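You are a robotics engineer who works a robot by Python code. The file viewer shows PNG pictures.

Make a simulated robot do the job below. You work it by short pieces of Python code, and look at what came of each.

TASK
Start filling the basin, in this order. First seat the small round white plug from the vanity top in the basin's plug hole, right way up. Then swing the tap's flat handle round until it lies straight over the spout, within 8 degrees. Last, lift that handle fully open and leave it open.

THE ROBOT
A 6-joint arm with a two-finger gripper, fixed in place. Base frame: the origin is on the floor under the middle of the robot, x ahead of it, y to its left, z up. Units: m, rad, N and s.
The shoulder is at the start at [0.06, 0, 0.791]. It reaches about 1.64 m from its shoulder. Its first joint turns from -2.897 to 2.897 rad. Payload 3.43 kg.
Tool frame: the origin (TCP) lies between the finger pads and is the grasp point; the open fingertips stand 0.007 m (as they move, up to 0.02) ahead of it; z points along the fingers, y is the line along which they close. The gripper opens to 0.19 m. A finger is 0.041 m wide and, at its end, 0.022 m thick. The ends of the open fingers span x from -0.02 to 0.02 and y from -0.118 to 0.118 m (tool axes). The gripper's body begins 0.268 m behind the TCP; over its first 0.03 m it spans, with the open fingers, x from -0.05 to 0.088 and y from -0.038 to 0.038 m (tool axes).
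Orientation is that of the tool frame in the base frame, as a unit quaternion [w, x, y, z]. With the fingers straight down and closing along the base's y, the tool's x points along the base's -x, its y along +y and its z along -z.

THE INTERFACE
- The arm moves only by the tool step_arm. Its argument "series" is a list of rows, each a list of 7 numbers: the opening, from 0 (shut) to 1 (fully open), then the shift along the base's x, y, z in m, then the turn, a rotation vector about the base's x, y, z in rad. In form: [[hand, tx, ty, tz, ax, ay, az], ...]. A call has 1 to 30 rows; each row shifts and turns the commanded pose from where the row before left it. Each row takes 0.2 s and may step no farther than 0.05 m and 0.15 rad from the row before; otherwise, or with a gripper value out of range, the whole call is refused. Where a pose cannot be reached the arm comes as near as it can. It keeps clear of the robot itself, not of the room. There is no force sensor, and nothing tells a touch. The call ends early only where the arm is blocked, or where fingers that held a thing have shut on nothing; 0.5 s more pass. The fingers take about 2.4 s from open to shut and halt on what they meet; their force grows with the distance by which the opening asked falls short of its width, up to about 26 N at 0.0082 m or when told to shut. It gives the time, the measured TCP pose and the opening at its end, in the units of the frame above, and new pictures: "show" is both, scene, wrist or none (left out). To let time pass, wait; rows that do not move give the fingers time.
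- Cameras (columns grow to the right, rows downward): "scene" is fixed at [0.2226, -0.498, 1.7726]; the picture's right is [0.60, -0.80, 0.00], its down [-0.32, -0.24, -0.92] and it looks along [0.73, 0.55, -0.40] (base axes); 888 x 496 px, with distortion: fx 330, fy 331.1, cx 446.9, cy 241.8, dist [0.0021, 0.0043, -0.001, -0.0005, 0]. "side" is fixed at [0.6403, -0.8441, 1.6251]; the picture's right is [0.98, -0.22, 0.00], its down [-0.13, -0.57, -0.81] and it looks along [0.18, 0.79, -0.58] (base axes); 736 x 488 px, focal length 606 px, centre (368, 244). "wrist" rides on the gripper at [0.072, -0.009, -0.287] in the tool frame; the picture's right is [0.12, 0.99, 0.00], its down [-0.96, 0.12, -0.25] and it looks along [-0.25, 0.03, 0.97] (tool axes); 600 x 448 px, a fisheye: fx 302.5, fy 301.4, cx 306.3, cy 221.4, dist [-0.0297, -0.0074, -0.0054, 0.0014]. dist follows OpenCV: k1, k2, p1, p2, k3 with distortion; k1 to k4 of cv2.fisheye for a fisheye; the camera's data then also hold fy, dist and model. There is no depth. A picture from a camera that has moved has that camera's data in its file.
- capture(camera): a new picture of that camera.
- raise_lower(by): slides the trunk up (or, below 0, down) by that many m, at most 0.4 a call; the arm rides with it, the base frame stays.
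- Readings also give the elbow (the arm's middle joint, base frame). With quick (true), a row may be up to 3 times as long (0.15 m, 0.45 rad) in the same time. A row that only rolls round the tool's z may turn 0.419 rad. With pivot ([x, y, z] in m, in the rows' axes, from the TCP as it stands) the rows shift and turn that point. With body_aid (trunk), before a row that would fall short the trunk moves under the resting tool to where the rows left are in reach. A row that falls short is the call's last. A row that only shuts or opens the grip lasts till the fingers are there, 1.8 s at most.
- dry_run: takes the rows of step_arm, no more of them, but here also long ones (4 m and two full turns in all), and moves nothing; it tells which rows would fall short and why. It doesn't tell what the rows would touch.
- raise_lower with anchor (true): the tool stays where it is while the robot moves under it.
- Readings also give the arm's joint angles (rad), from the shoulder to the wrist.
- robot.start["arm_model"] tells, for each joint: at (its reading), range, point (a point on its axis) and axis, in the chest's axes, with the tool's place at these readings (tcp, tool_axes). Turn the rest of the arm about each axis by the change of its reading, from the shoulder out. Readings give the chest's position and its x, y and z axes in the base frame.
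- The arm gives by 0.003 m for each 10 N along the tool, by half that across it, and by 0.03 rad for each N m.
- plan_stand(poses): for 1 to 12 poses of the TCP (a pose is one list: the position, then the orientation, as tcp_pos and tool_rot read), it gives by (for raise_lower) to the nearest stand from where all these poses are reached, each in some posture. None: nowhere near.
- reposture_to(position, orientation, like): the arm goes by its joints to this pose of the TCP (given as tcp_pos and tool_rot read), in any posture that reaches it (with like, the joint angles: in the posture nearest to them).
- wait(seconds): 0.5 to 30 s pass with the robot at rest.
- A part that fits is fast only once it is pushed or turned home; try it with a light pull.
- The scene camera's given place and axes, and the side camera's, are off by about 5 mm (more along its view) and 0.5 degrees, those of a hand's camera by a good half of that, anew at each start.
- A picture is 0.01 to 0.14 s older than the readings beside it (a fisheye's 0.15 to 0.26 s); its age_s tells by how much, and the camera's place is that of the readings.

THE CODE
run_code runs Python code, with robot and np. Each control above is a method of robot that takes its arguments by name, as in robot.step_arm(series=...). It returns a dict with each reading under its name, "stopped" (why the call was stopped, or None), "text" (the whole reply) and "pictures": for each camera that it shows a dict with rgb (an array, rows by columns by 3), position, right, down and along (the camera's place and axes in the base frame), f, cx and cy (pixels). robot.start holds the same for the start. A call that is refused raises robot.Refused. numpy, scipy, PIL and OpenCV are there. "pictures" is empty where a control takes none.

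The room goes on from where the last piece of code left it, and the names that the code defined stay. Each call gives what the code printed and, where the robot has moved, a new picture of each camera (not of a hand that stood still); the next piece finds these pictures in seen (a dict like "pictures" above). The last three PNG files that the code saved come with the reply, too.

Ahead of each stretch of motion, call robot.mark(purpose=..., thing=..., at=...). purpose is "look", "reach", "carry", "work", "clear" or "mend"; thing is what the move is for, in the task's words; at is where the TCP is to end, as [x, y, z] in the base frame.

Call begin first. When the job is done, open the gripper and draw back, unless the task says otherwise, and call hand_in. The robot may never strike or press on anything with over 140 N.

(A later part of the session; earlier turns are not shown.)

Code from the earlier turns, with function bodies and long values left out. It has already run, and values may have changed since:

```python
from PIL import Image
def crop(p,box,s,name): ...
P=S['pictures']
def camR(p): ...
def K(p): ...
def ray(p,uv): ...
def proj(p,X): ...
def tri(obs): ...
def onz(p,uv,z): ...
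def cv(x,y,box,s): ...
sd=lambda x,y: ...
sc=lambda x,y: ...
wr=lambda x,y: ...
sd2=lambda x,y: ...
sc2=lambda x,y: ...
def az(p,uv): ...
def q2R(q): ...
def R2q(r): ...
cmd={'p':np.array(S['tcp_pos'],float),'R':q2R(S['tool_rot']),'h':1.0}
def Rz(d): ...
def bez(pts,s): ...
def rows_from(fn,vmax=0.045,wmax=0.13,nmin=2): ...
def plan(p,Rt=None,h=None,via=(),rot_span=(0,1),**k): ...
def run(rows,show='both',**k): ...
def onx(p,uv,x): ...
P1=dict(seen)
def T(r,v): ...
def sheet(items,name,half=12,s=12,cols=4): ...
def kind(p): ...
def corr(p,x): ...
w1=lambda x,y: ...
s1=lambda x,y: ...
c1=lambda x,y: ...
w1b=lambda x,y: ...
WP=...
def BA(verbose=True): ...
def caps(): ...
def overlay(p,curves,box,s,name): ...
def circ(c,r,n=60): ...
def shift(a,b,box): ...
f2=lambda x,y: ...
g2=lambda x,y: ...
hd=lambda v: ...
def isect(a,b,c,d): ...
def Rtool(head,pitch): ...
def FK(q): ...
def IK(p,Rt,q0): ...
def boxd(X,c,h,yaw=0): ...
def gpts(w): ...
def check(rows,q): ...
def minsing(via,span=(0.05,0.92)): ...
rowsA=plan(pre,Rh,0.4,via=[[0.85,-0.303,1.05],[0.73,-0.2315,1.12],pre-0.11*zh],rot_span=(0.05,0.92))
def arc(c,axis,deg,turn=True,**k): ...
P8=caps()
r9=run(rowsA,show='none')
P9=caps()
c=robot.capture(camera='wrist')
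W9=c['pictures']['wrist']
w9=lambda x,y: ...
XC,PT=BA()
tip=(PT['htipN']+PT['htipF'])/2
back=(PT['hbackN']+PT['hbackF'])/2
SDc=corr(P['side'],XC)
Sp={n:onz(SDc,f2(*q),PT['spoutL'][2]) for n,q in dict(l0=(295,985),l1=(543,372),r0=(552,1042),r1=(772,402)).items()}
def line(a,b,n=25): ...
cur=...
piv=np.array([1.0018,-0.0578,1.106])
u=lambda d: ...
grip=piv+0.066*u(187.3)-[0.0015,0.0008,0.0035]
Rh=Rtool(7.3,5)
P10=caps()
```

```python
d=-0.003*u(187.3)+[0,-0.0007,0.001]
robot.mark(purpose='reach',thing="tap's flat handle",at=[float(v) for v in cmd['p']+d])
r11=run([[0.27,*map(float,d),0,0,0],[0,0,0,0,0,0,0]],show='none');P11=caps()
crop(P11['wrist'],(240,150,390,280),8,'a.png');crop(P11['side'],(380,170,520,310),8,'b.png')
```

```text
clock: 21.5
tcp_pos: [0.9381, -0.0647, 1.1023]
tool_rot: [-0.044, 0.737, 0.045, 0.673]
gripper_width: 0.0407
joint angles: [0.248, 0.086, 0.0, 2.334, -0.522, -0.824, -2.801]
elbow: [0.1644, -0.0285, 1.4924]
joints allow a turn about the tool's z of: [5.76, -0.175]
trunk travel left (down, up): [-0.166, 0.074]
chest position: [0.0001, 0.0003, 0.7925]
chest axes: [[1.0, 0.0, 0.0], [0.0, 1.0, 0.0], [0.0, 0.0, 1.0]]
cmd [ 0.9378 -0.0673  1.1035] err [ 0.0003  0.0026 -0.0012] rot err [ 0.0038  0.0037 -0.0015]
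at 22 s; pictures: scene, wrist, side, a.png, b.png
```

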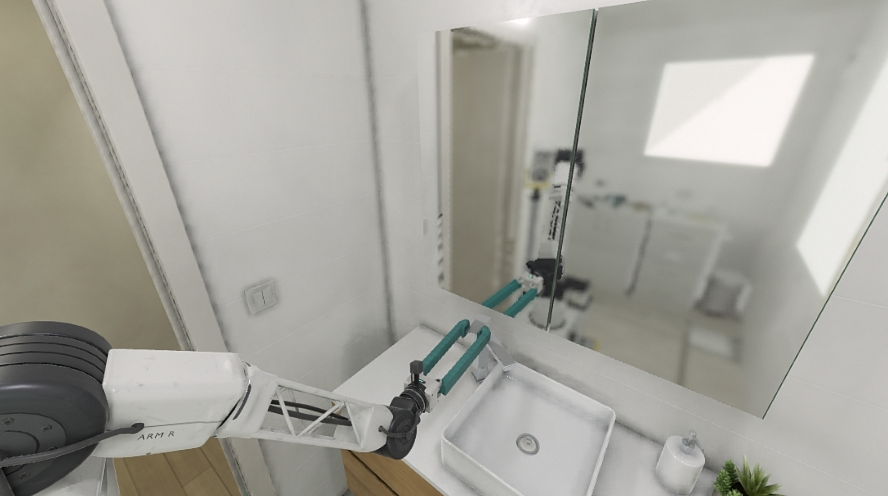

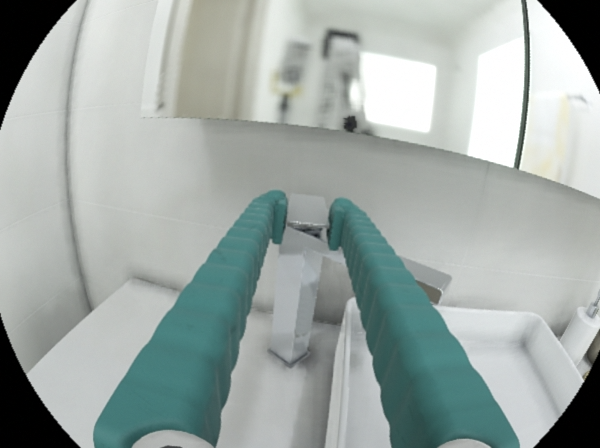

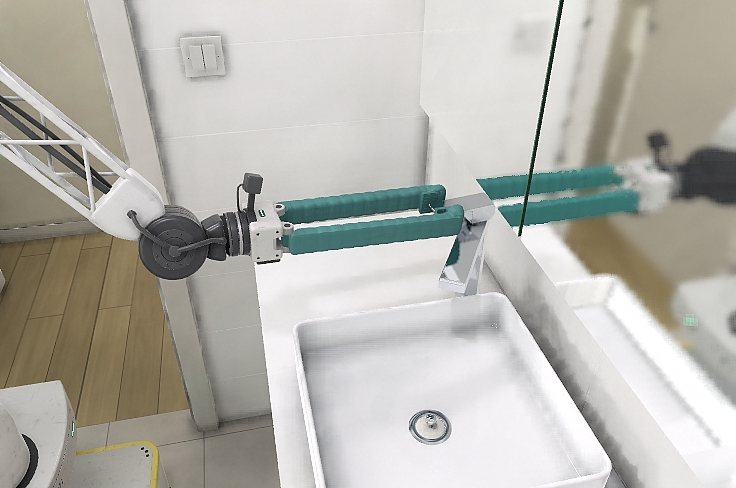

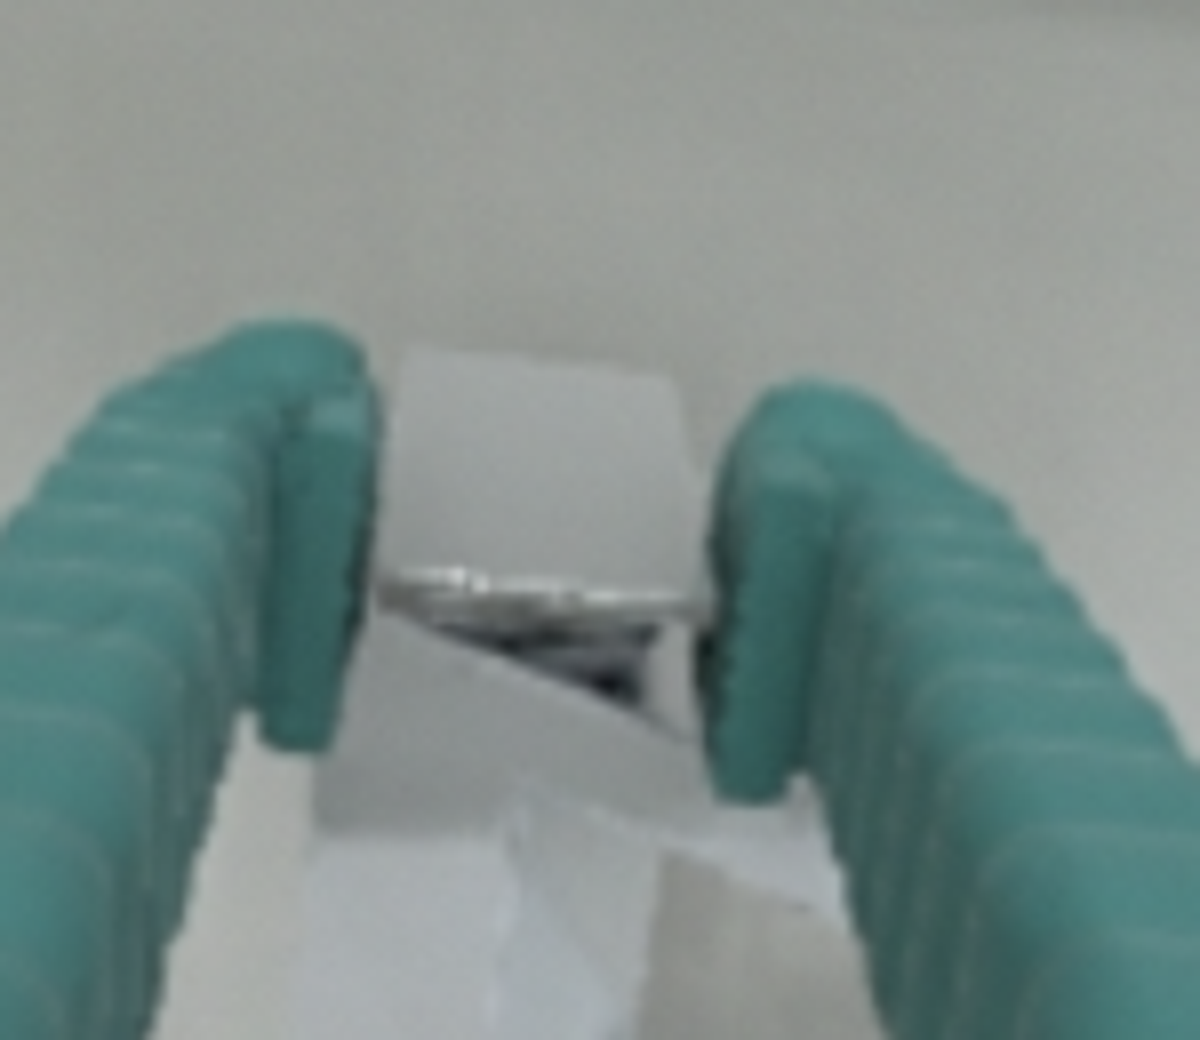

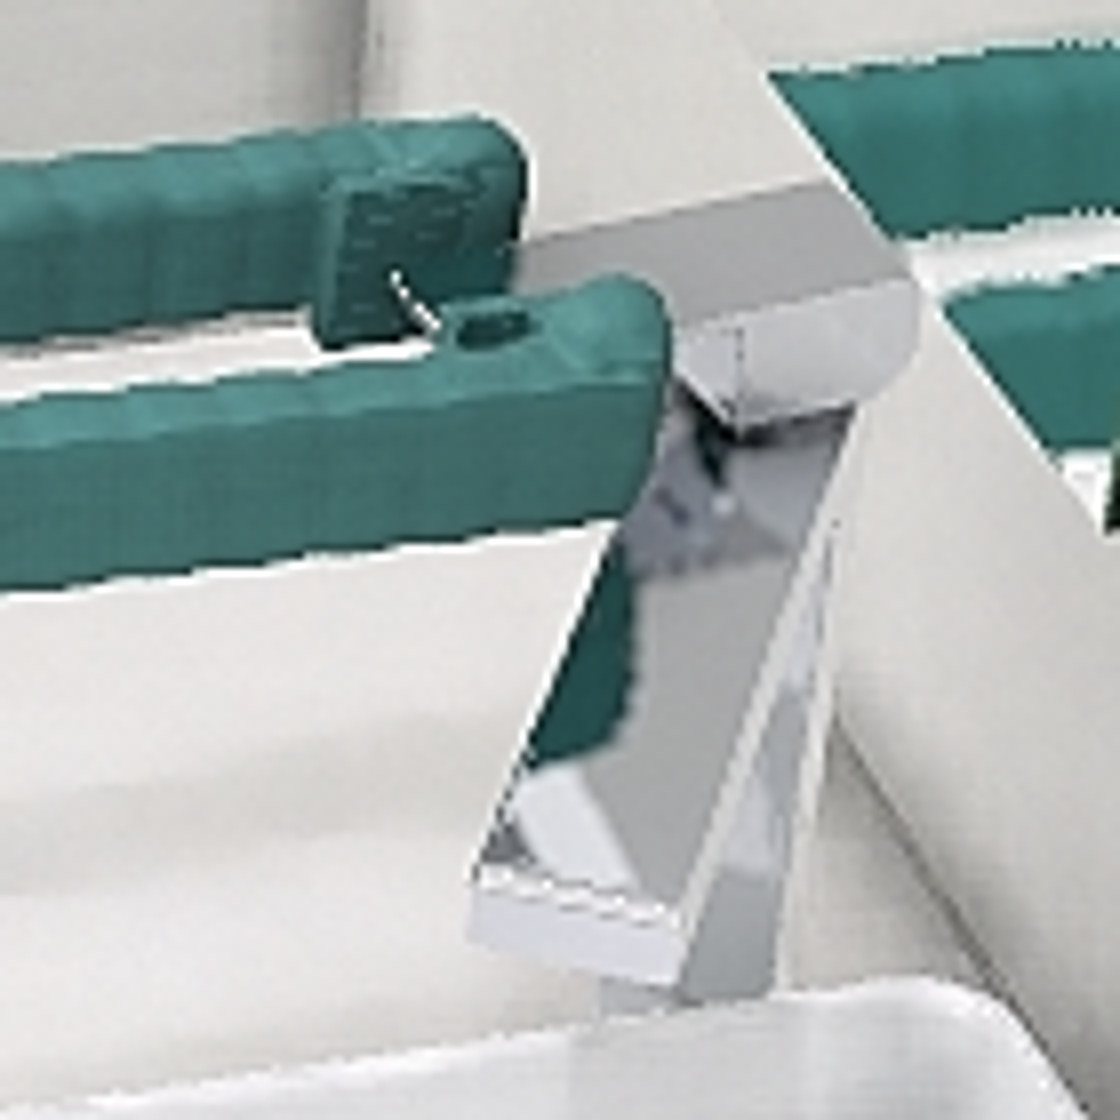

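```python
rows=arc(piv,[0,0,1],50.8,wmax=0.075)
rows[0][3]-=0.001;rows[1][3]-=0.001
d=robot.dry_run(series=rows);print(d['text'],len(rows))
end=cmd['p']+np.array(rows)[:,1:4].sum(0)
if 'every row' in d['text']:
    robot.mark(purpose='work',thing="tap's flat handle",at=[float(v) for v in end])
    r12=run(rows,show='none');P12=caps()
    crop(P12['wrist'],(230,160,390,340),6,'a.png');crop(P12['side'],(400,170,540,310),8,'b.png');crop(P12['scene'],(440,300,550,390),10,'c.png')
```

```text
every row is in reach 14
clock: 24.8
tcp_pos: [0.9663, -0.1142, 1.1025]
tool_rot: [-0.332, 0.646, 0.36, 0.586]
gripper_width: 0.0407
joint angles: [0.593, 0.503, 0.0, 1.662, -1.676, -1.557, -2.159]
elbow: [0.379, -0.2137, 1.39]
joints allow a turn about the tool's z of: [5.061, -0.698]
trunk travel left (down, up): [-0.166, 0.074]
chest position: [-0.0001, 0.0002, 0.7925]
chest axes: [[1.0, -0.0002, 0.0002], [0.0002, 1.0, 0.0001], [-0.0002, -0.0001, 1.0]]
cmd [ 0.9687 -0.1134  1.1015] err [-0.0024 -0.0008  0.001 ] rot err [-0.0015  0.0092  0.0092]
at 25 s; pictures: scene, wrist, side, a.png, b.png, c.png
```

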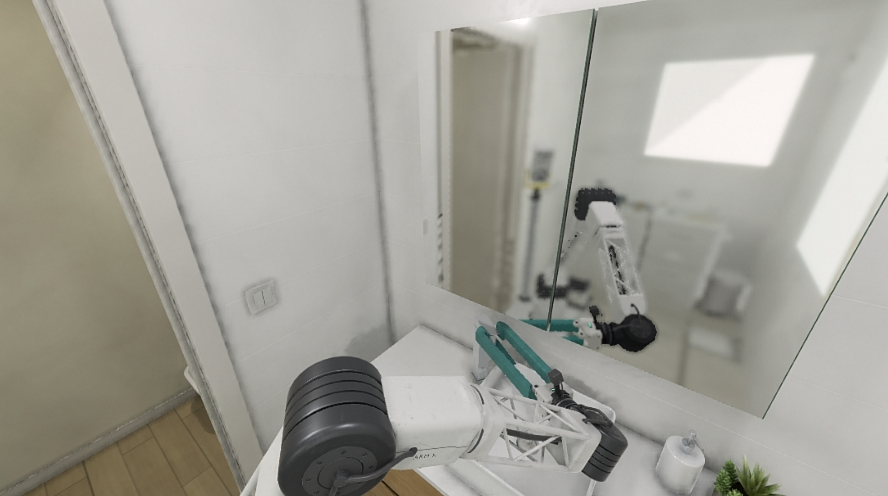

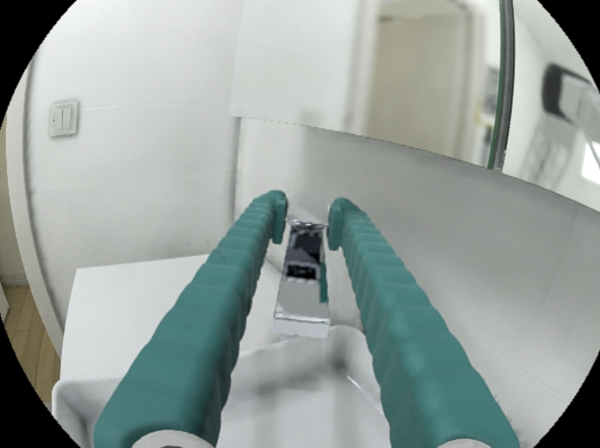

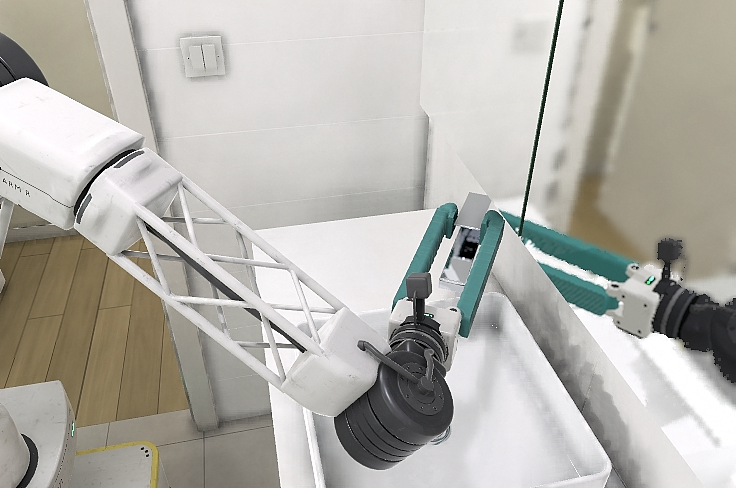

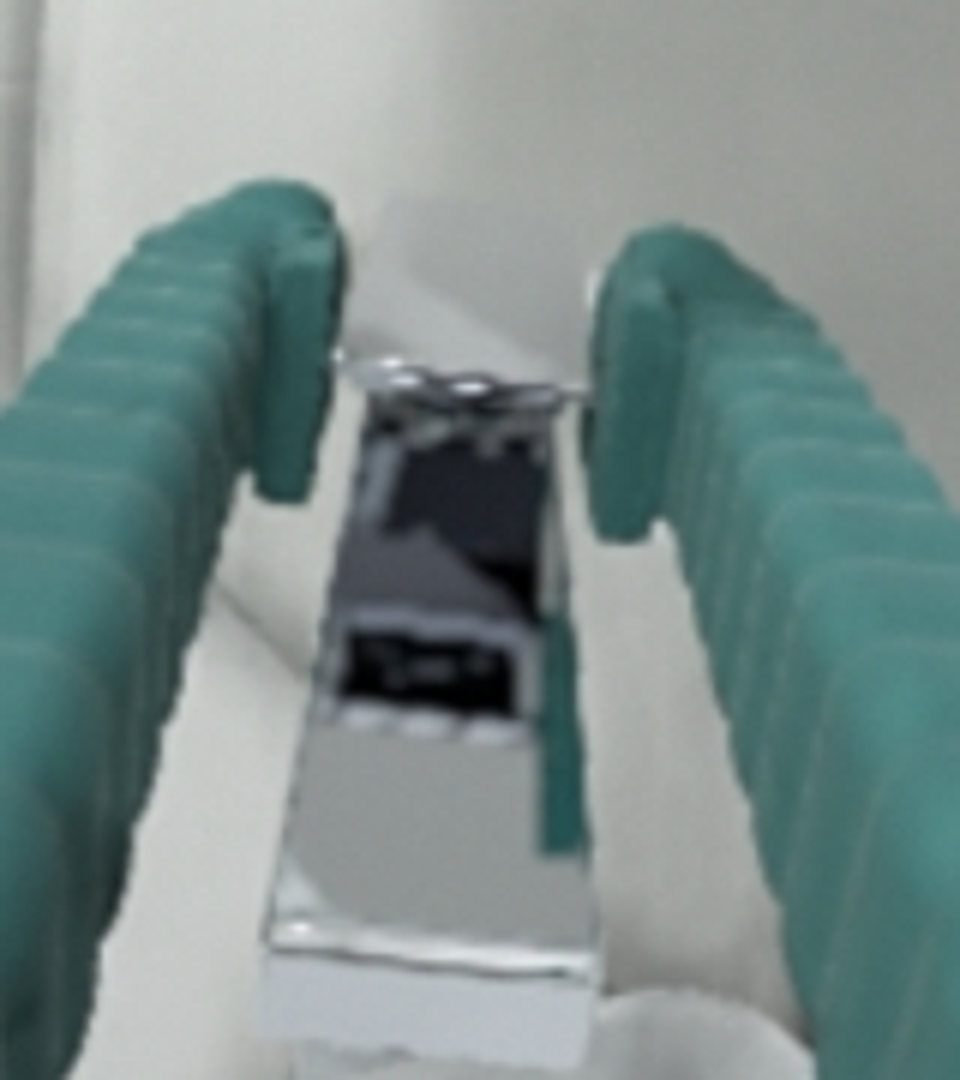

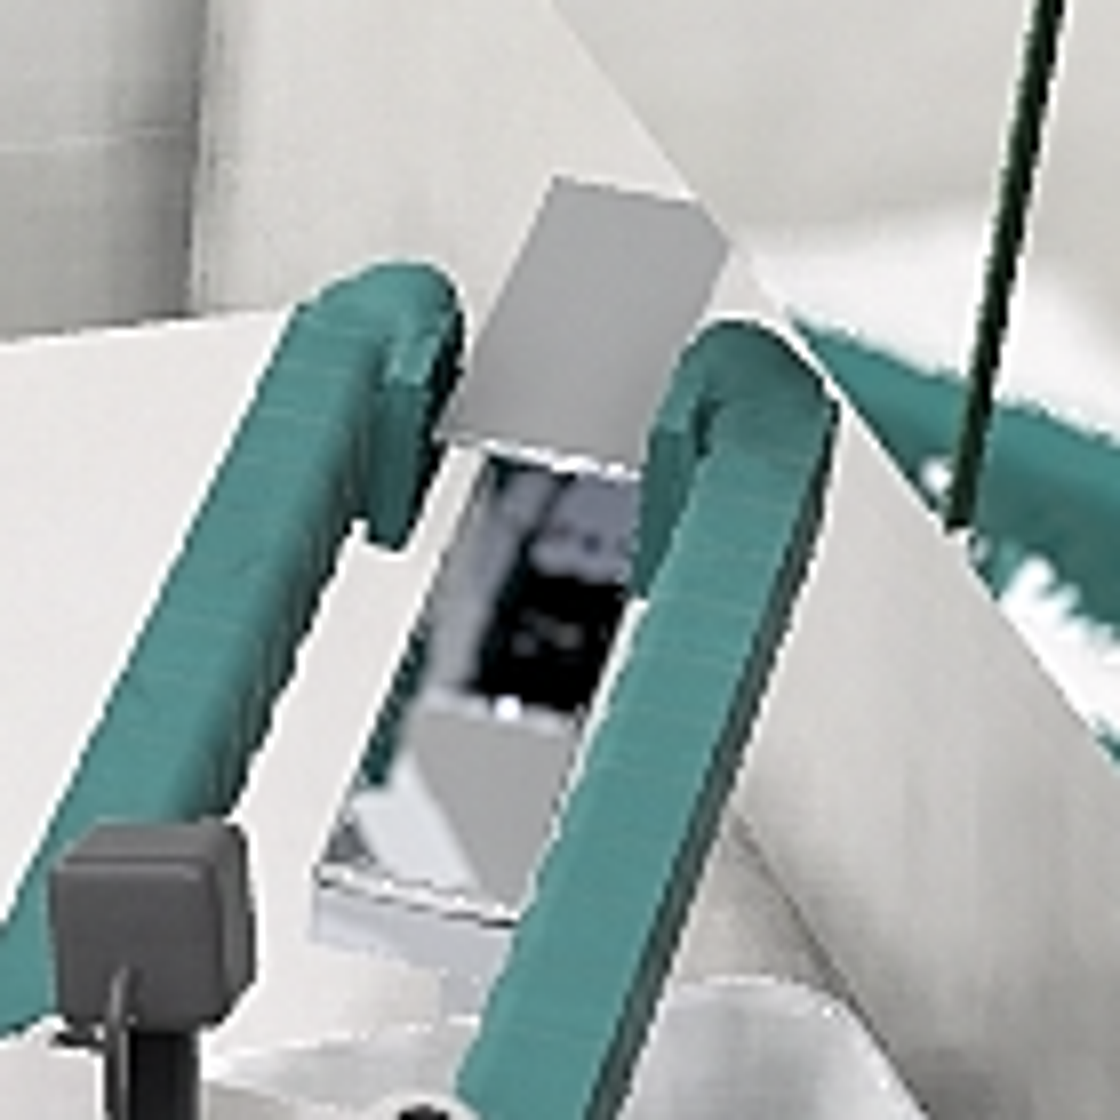

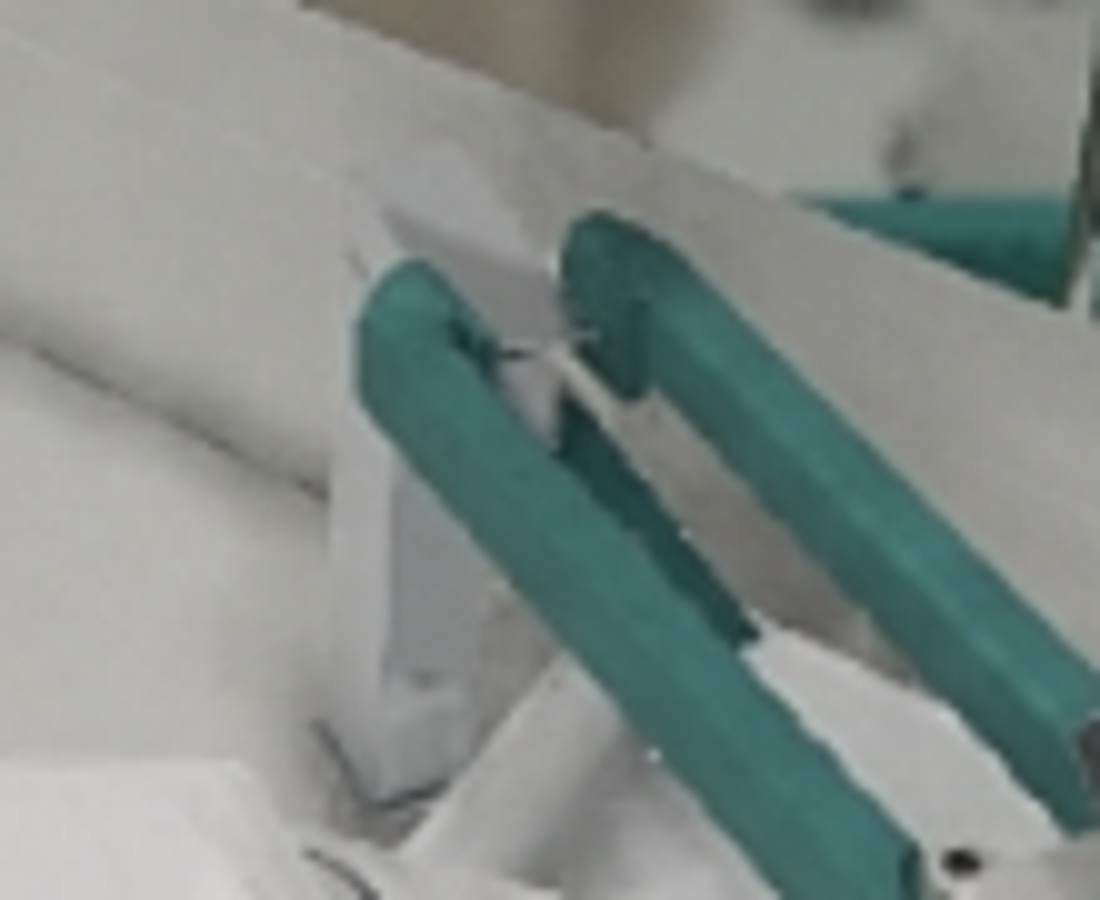

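```python
f3=lambda x,y:cv(x,y,(400,170),8)
a=onz(SDc,f3(555,177),1.108);b=onz(SDc,f3(443,437),1.106);c2=onz(SDc,f3(732,243),1.108);d2=onz(SDc,f3(685,345),1.107);e=onz(SDc,f3(640,470),1.106)
print(a,b,hd(b-a),hd(d2-c2),hd(e-b)-90)
ax=np.cross(u(238.2),[0,0,1]);hinge=np.r_[piv[:2]-0.003*u(238.2)[:2],1.086]
rows=arc(hinge,ax,20,turn=False,vmax=0.005)
end=cmd['p']+np.array(rows)[:,1:4].sum(0);print(end-cmd['p'],len(rows))
if abs(hd(b-a)-238.2)<4:
    robot.mark(purpose='work',thing="tap's flat handle",at=[float(v) for v in end])
    r13=run(rows,show='none');P13=caps()
    crop(P13['wrist'],(230,160,390,340),6,'a.png');crop(P13['side'],(400,170,540,310),8,'b.png');crop(P13['scene'],(440,300,550,390),10,'c.png')
```

```text
[ 0.9974 -0.0299  1.108 ] [ 0.9432 -0.1152  1.106 ] 237.55115569461577 234.97181836308738 240.15926205849007
[0.0049 0.008  0.0222] 7
clock: 26.7
tcp_pos: [0.9718, -0.1057, 1.1212]
tool_rot: [-0.33, 0.649, 0.359, 0.585]
gripper_width: 0.0407
joint angles: [0.581, 0.487, 0.0, 1.642, -1.669, -1.545, -2.122]
elbow: [0.3731, -0.2057, 1.391]
joints allow a turn about the tool's z of: [5.061, -0.873]
trunk travel left (down, up): [-0.166, 0.074]
chest position: [0.0001, 0.0001, 0.7924]
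chest axes: [[1.0, 0.0001, 0.0], [-0.0001, 1.0, 0.0002], [0.0, -0.0002, 1.0]]
cmd [ 0.9737 -0.1054  1.1237] err [-0.0019 -0.0003 -0.0025] rot err [-0.0056  0.0132  0.0041]
at 28 s; pictures: scene, wrist, side, a.png, b.png, c.png
```

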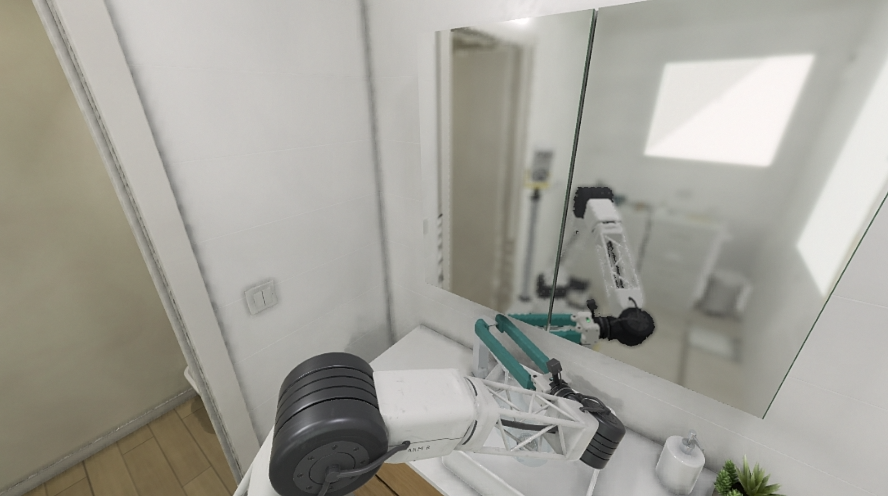

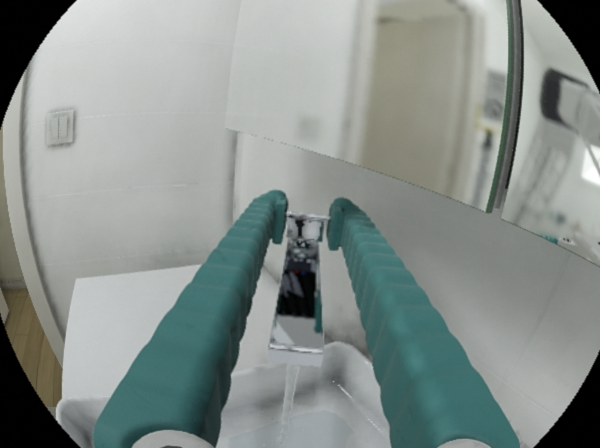

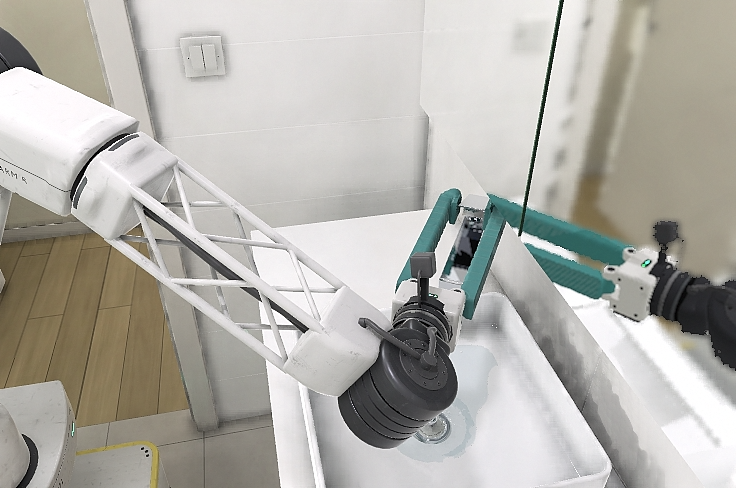

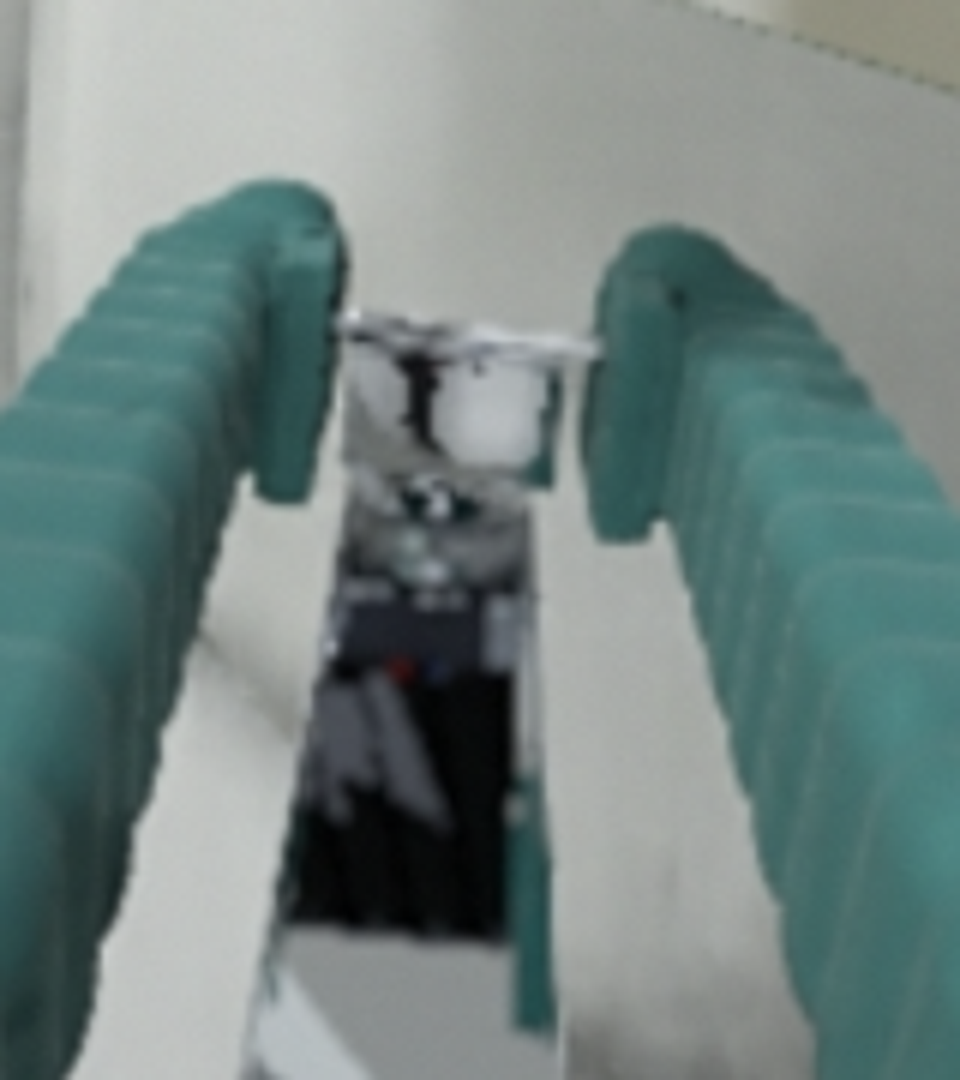

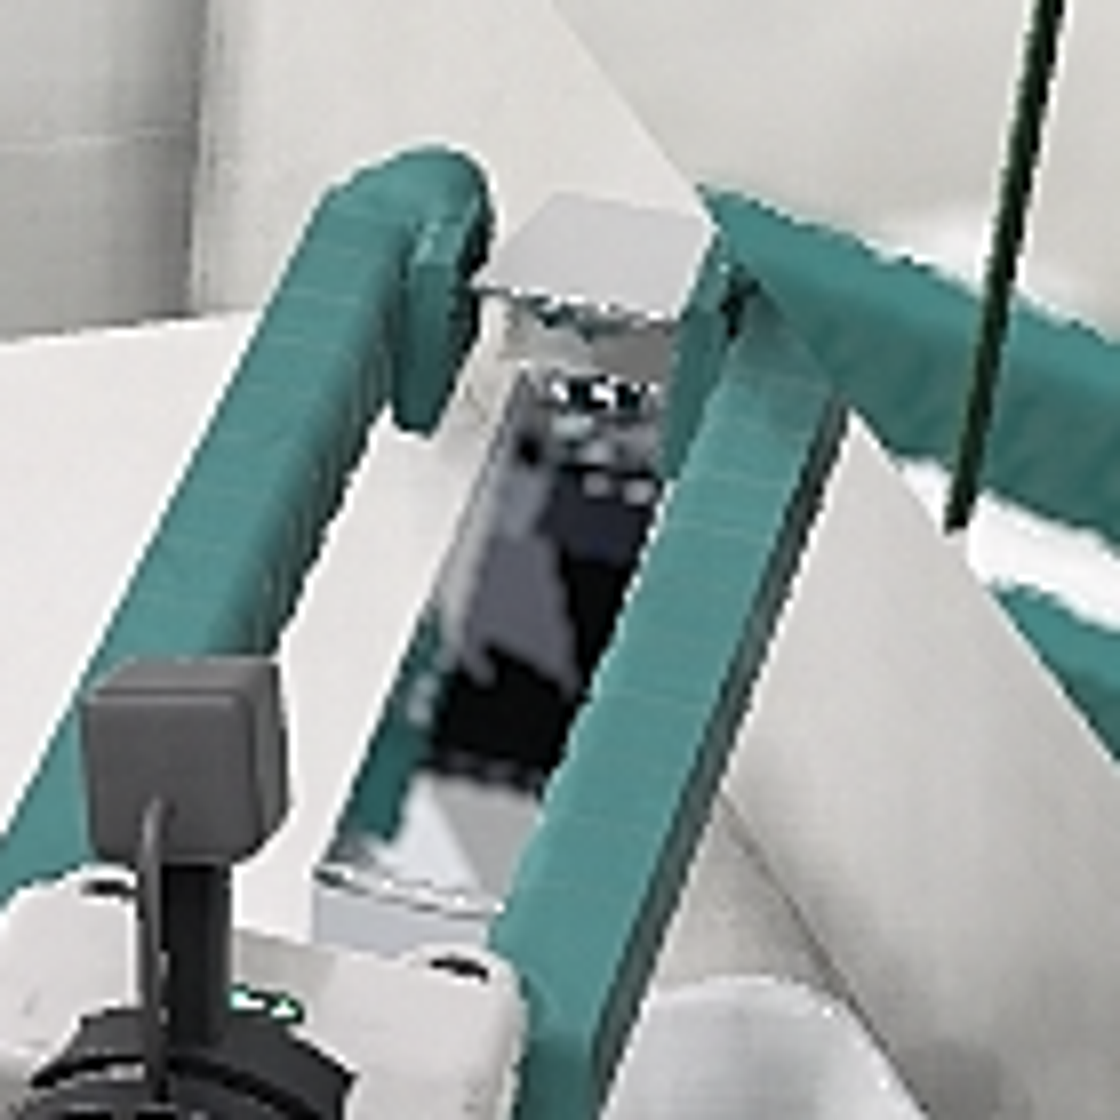

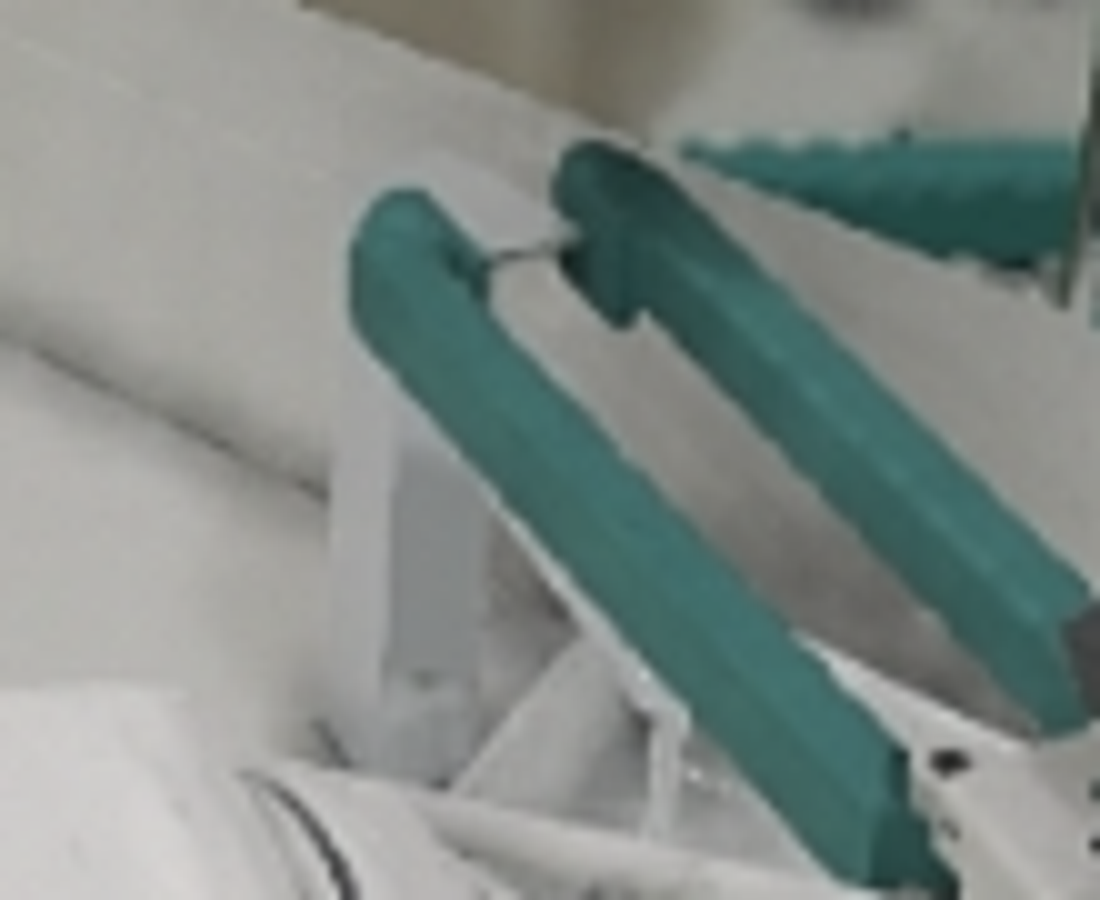

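```python
rows=arc(hinge,ax,10,turn=False,vmax=0.005)
end=cmd['p']+np.array(rows)[:,1:4].sum(0)
robot.mark(purpose='work',thing="tap's flat handle",at=[float(v) for v in end])
r14=run(rows,show='wrist');P14={'wrist':r14['pictures']['wrist'],'side':robot.capture(camera='side')['pictures']['side']}
crop(P14['wrist'],(230,160,390,340),6,'a.png');crop(P14['side'],(400,170,540,310),8,'b.png')
```

```text
clock: 29.0
tcp_pos: [0.9742, -0.1032, 1.1275]
tool_rot: [-0.33, 0.648, 0.36, 0.585]
gripper_width: 0.0407
joint angles: [0.576, 0.485, 0.0, 1.634, -1.67, -1.543, -2.112]
elbow: [0.3714, -0.2003, 1.394]
joints allow a turn about the tool's z of: [5.061, -0.873]
trunk travel left (down, up): [-0.166, 0.074]
chest position: [0.0003, -0.0001, 0.7922]
chest axes: [[1.0, -0.0008, -0.0003], [0.0008, 1.0, 0.0004], [0.0003, -0.0005, 1.0]]
cmd [ 0.9776 -0.0991  1.1333] err [-0.0034 -0.0041 -0.0058] rot err [-0.0061  0.0114  0.0061]
at 29 s; pictures: scene, wrist, side, a.png, b.png
```

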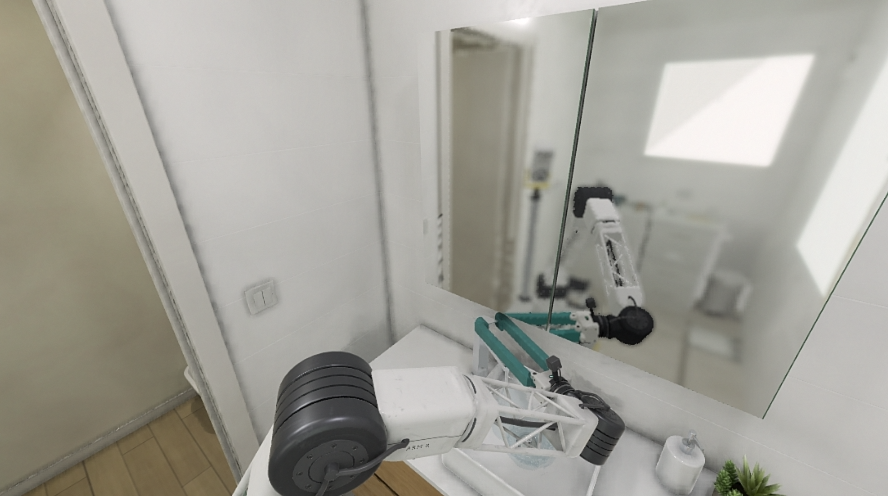

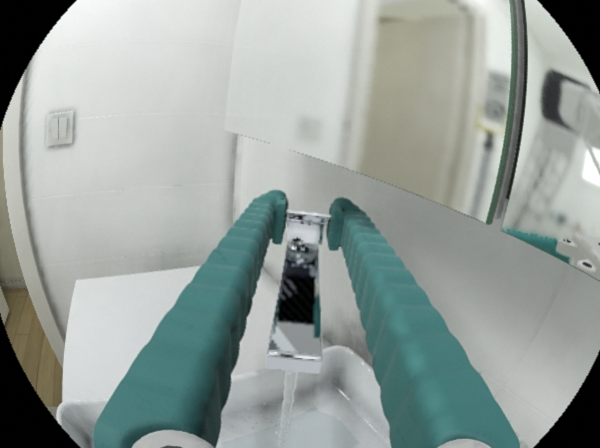

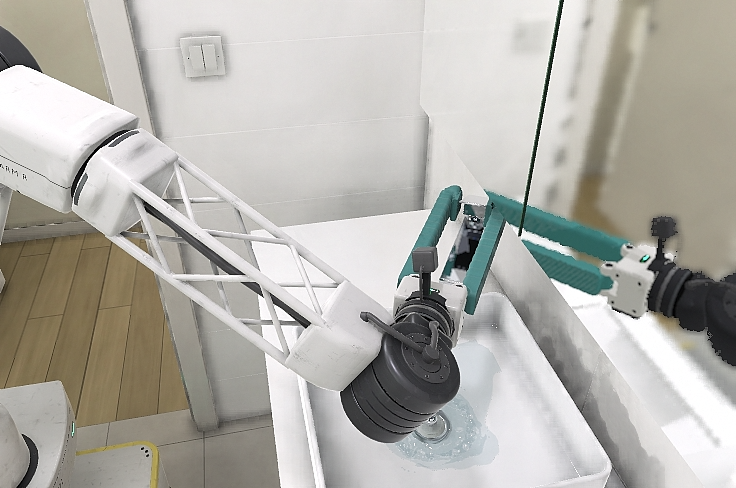

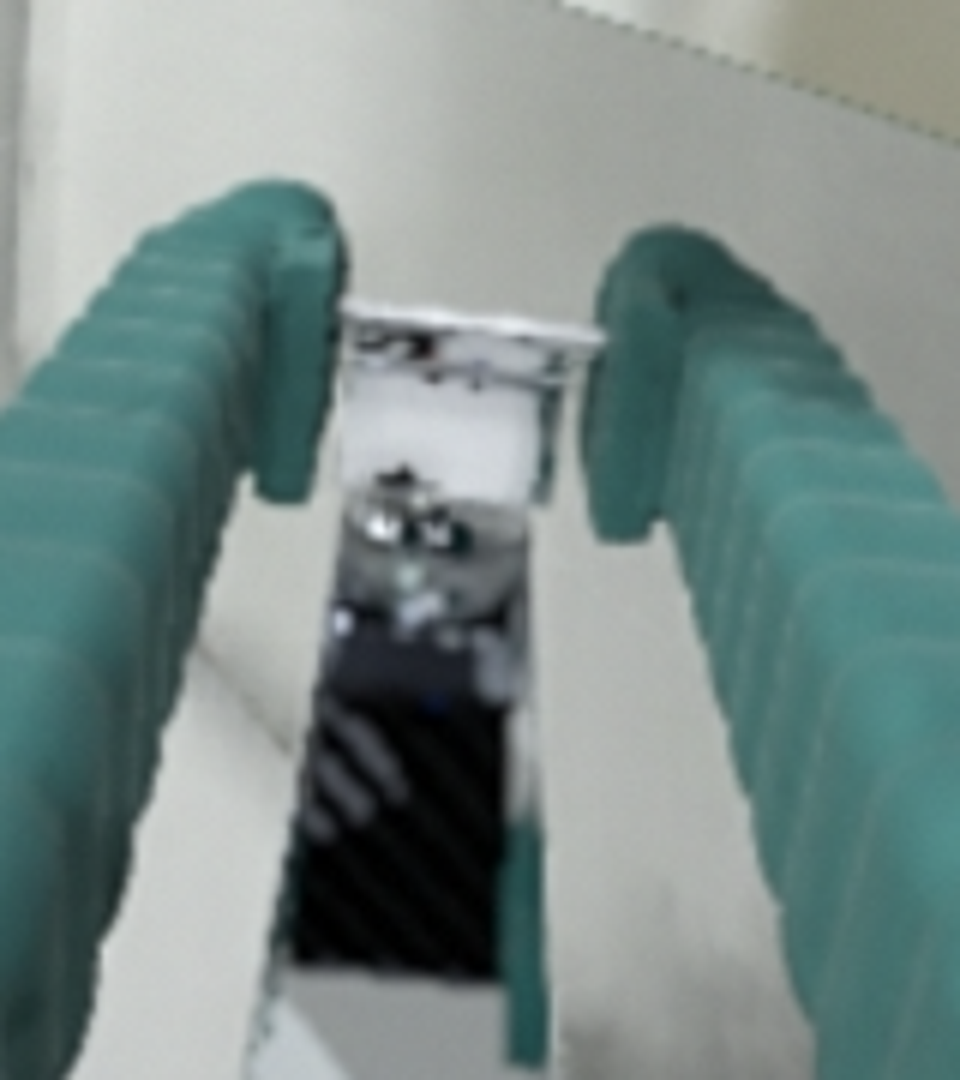

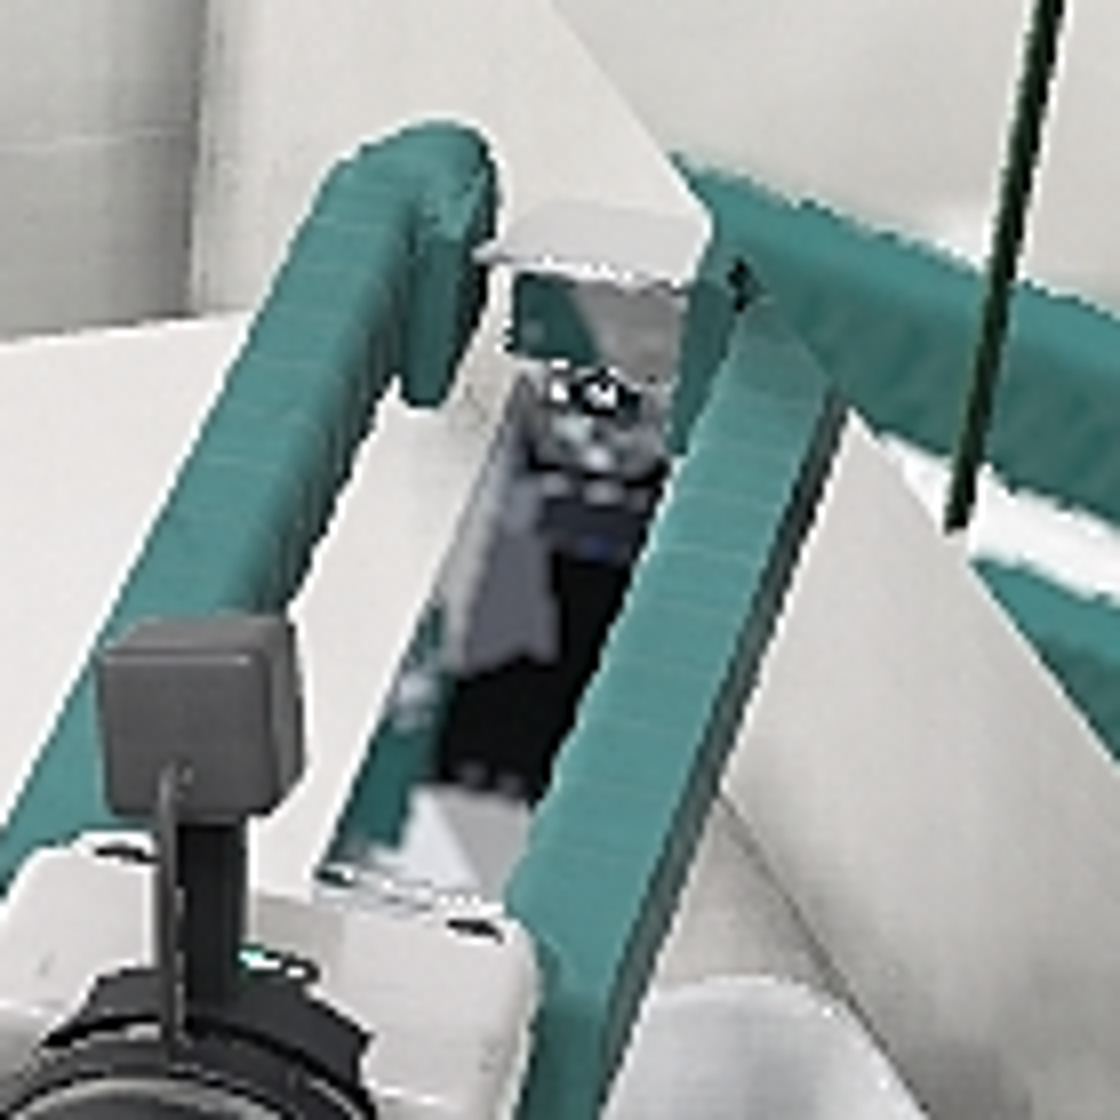

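```python
d=np.array([0,0,0.0022])+0.0005*u(238.2)
robot.mark(purpose='work',thing="tap's flat handle",at=[float(v) for v in cmd['p']+d])
r15=run([[0,*map(float,d),0,0,0]],show='wrist');P15={'wrist':r15['pictures']['wrist'],'side':robot.capture(camera='side')['pictures']['side']}
print(shift(P14['side'],P15['side'],(462,196,484,216)))
o=Image.new('RGB',(1500,600))
for i,p in enumerate((P13,P14,P15)): o.paste(Image.fromarray(p['side']['rgb']).crop((448,178,498,238)).resize((500,600),Image.BICUBIC),(500*i,0))
o.save('a.png')
```

```text
clock: 30.1
tcp_pos: [0.9742, -0.1032, 1.1276]
tool_rot: [-0.33, 0.649, 0.36, 0.583]
gripper_width: 0.0407
joint angles: [0.576, 0.483, 0.0, 1.634, -1.672, -1.541, -2.11]
elbow: [0.3691, -0.2039, 1.3972]
joints allow a turn about the tool's z of: [5.061, -0.873]
trunk travel left (down, up): [-0.166, 0.074]
chest position: [0.0004, -0.0001, 0.7923]
chest axes: [[1.0, -0.0002, -0.0004], [0.0002, 1.0, 0.0005], [0.0004, -0.0005, 1.0]]
cmd [ 0.9773 -0.0995  1.1355] err [-0.0031 -0.0037 -0.0079] rot err [-0.0082  0.0152  0.0067]
(array([-0.0396, -0.0212], dtype=float32), 0.997393549206123)
at 30 s; pictures: scene, wrist, side, a.png
```

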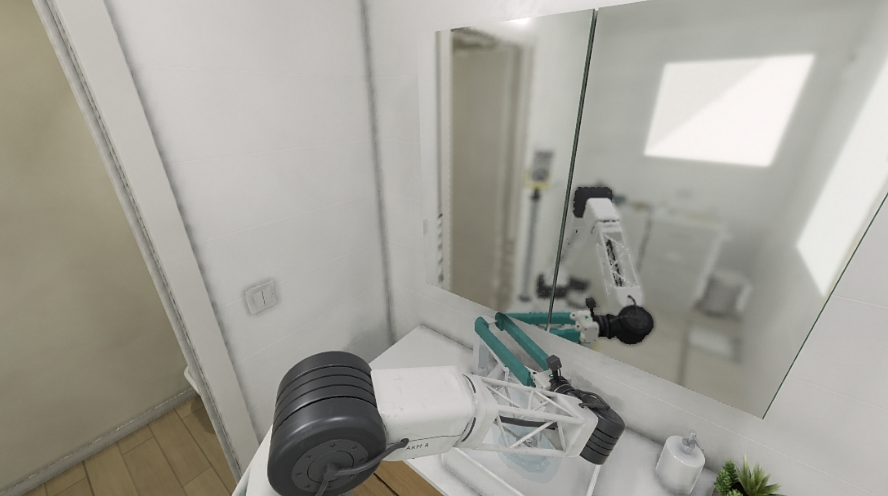

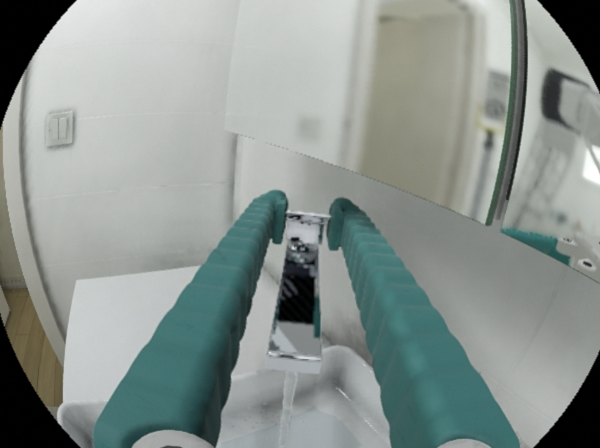

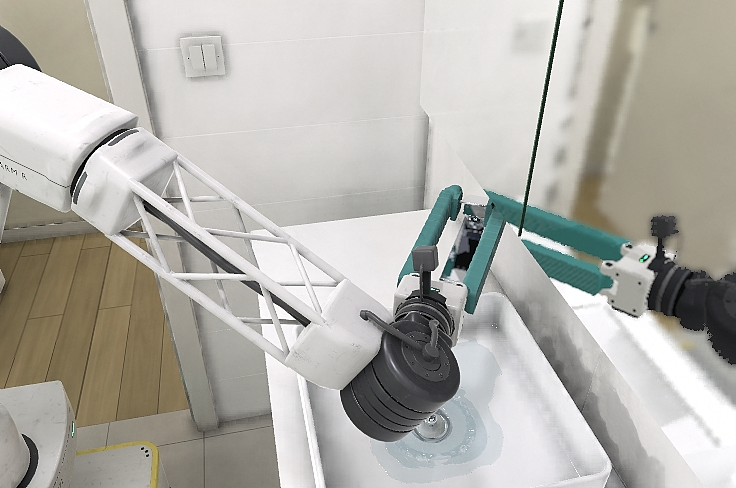

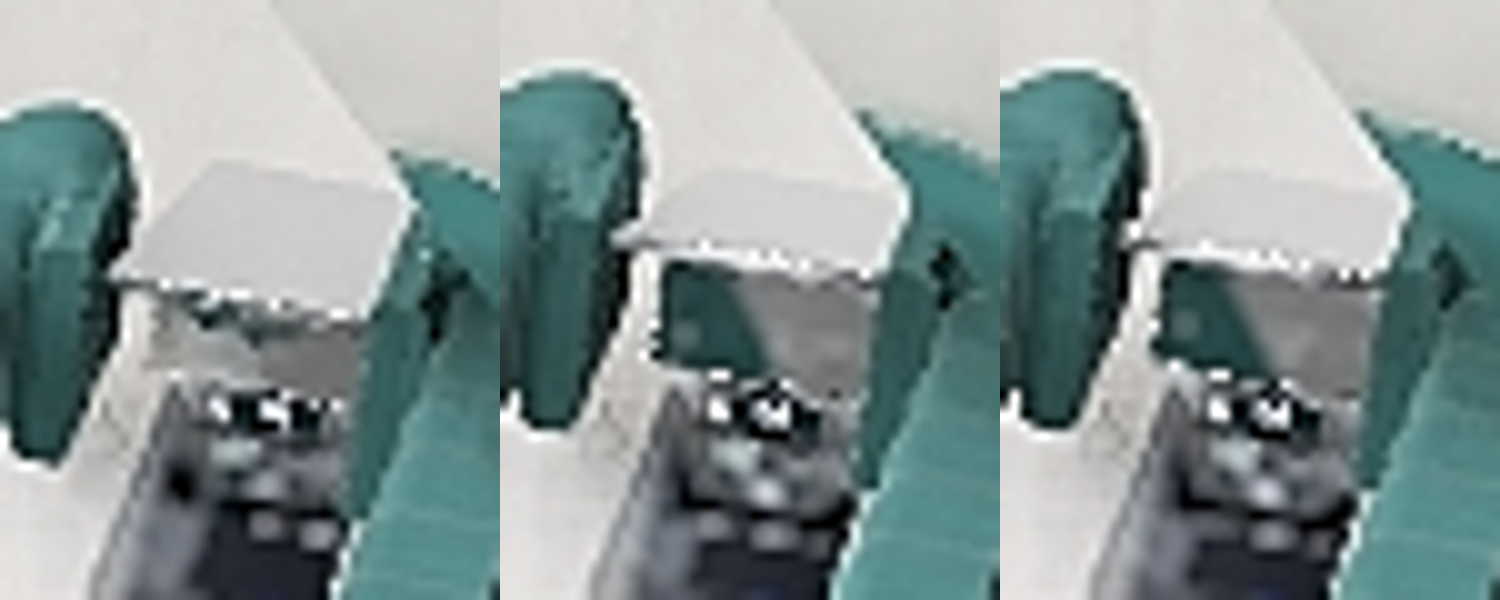

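```python
end=np.array([0.81,-0.26,1.155])
robot.mark(purpose='clear',thing="tap's flat handle",at=[float(v) for v in end])
d=np.array([-0.0024,-0.0032,-0.005])
keep=cmd['p'].copy();cmd['p']=keep+d
back=plan(end,None,0.45,via=[cmd['p']+0.12*u(238.2)+[0,0,0.008]],vmax=0.04);cmd['p']=keep
r16=run([[0,*map(float,d),0,0,0],[0.45,0,0,0,0,0,0]]+back,show='wrist');P16={'wrist':r16['pictures']['wrist'],'side':robot.capture(camera='side')['pictures']['side']}
print(shift(P15['side'],P16['side'],(464,196,482,208)))
o=Image.new('RGB',(1000,600))
for i,p in enumerate((P15,P16)): o.paste(Image.fromarray(p['side']['rgb']).crop((448,178,498,238)).resize((500,600),Image.BICUBIC),(500*i,0))
o.save('a.png');crop(P16['side'],(380,170,540,470),4,'b.png');crop(P16['wrist'],(270,150,390,290),8,'c.png')
```

```text
clock: 34.1
tcp_pos: [0.81, -0.2602, 1.1554]
tool_rot: [-0.327, 0.647, 0.357, 0.59]
gripper_width: 0.0856
joint angles: [0.855, 0.436, 0.0, 1.667, -1.803, -1.775, -2.138]
elbow: [0.2864, -0.2584, 1.413]
joints allow a turn about the tool's z of: [5.061, -0.873]
trunk travel left (down, up): [-0.166, 0.074]
chest position: [0.0001, 0.0001, 0.7924]
chest axes: [[1.0, 0.0001, 0.0], [-0.0001, 1.0, 0.0002], [0.0, -0.0002, 1.0]]
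cmd [ 0.81  -0.26   1.155] err [ 0.     -0.0002  0.0004] rot err [-0.0022  0.0036 -0.0039]
(array([2.7377, 0.4961], dtype=float32), 0.9643145158428437)
at 34 s; pictures: scene, wrist, side, a.png, b.png, c.png
```

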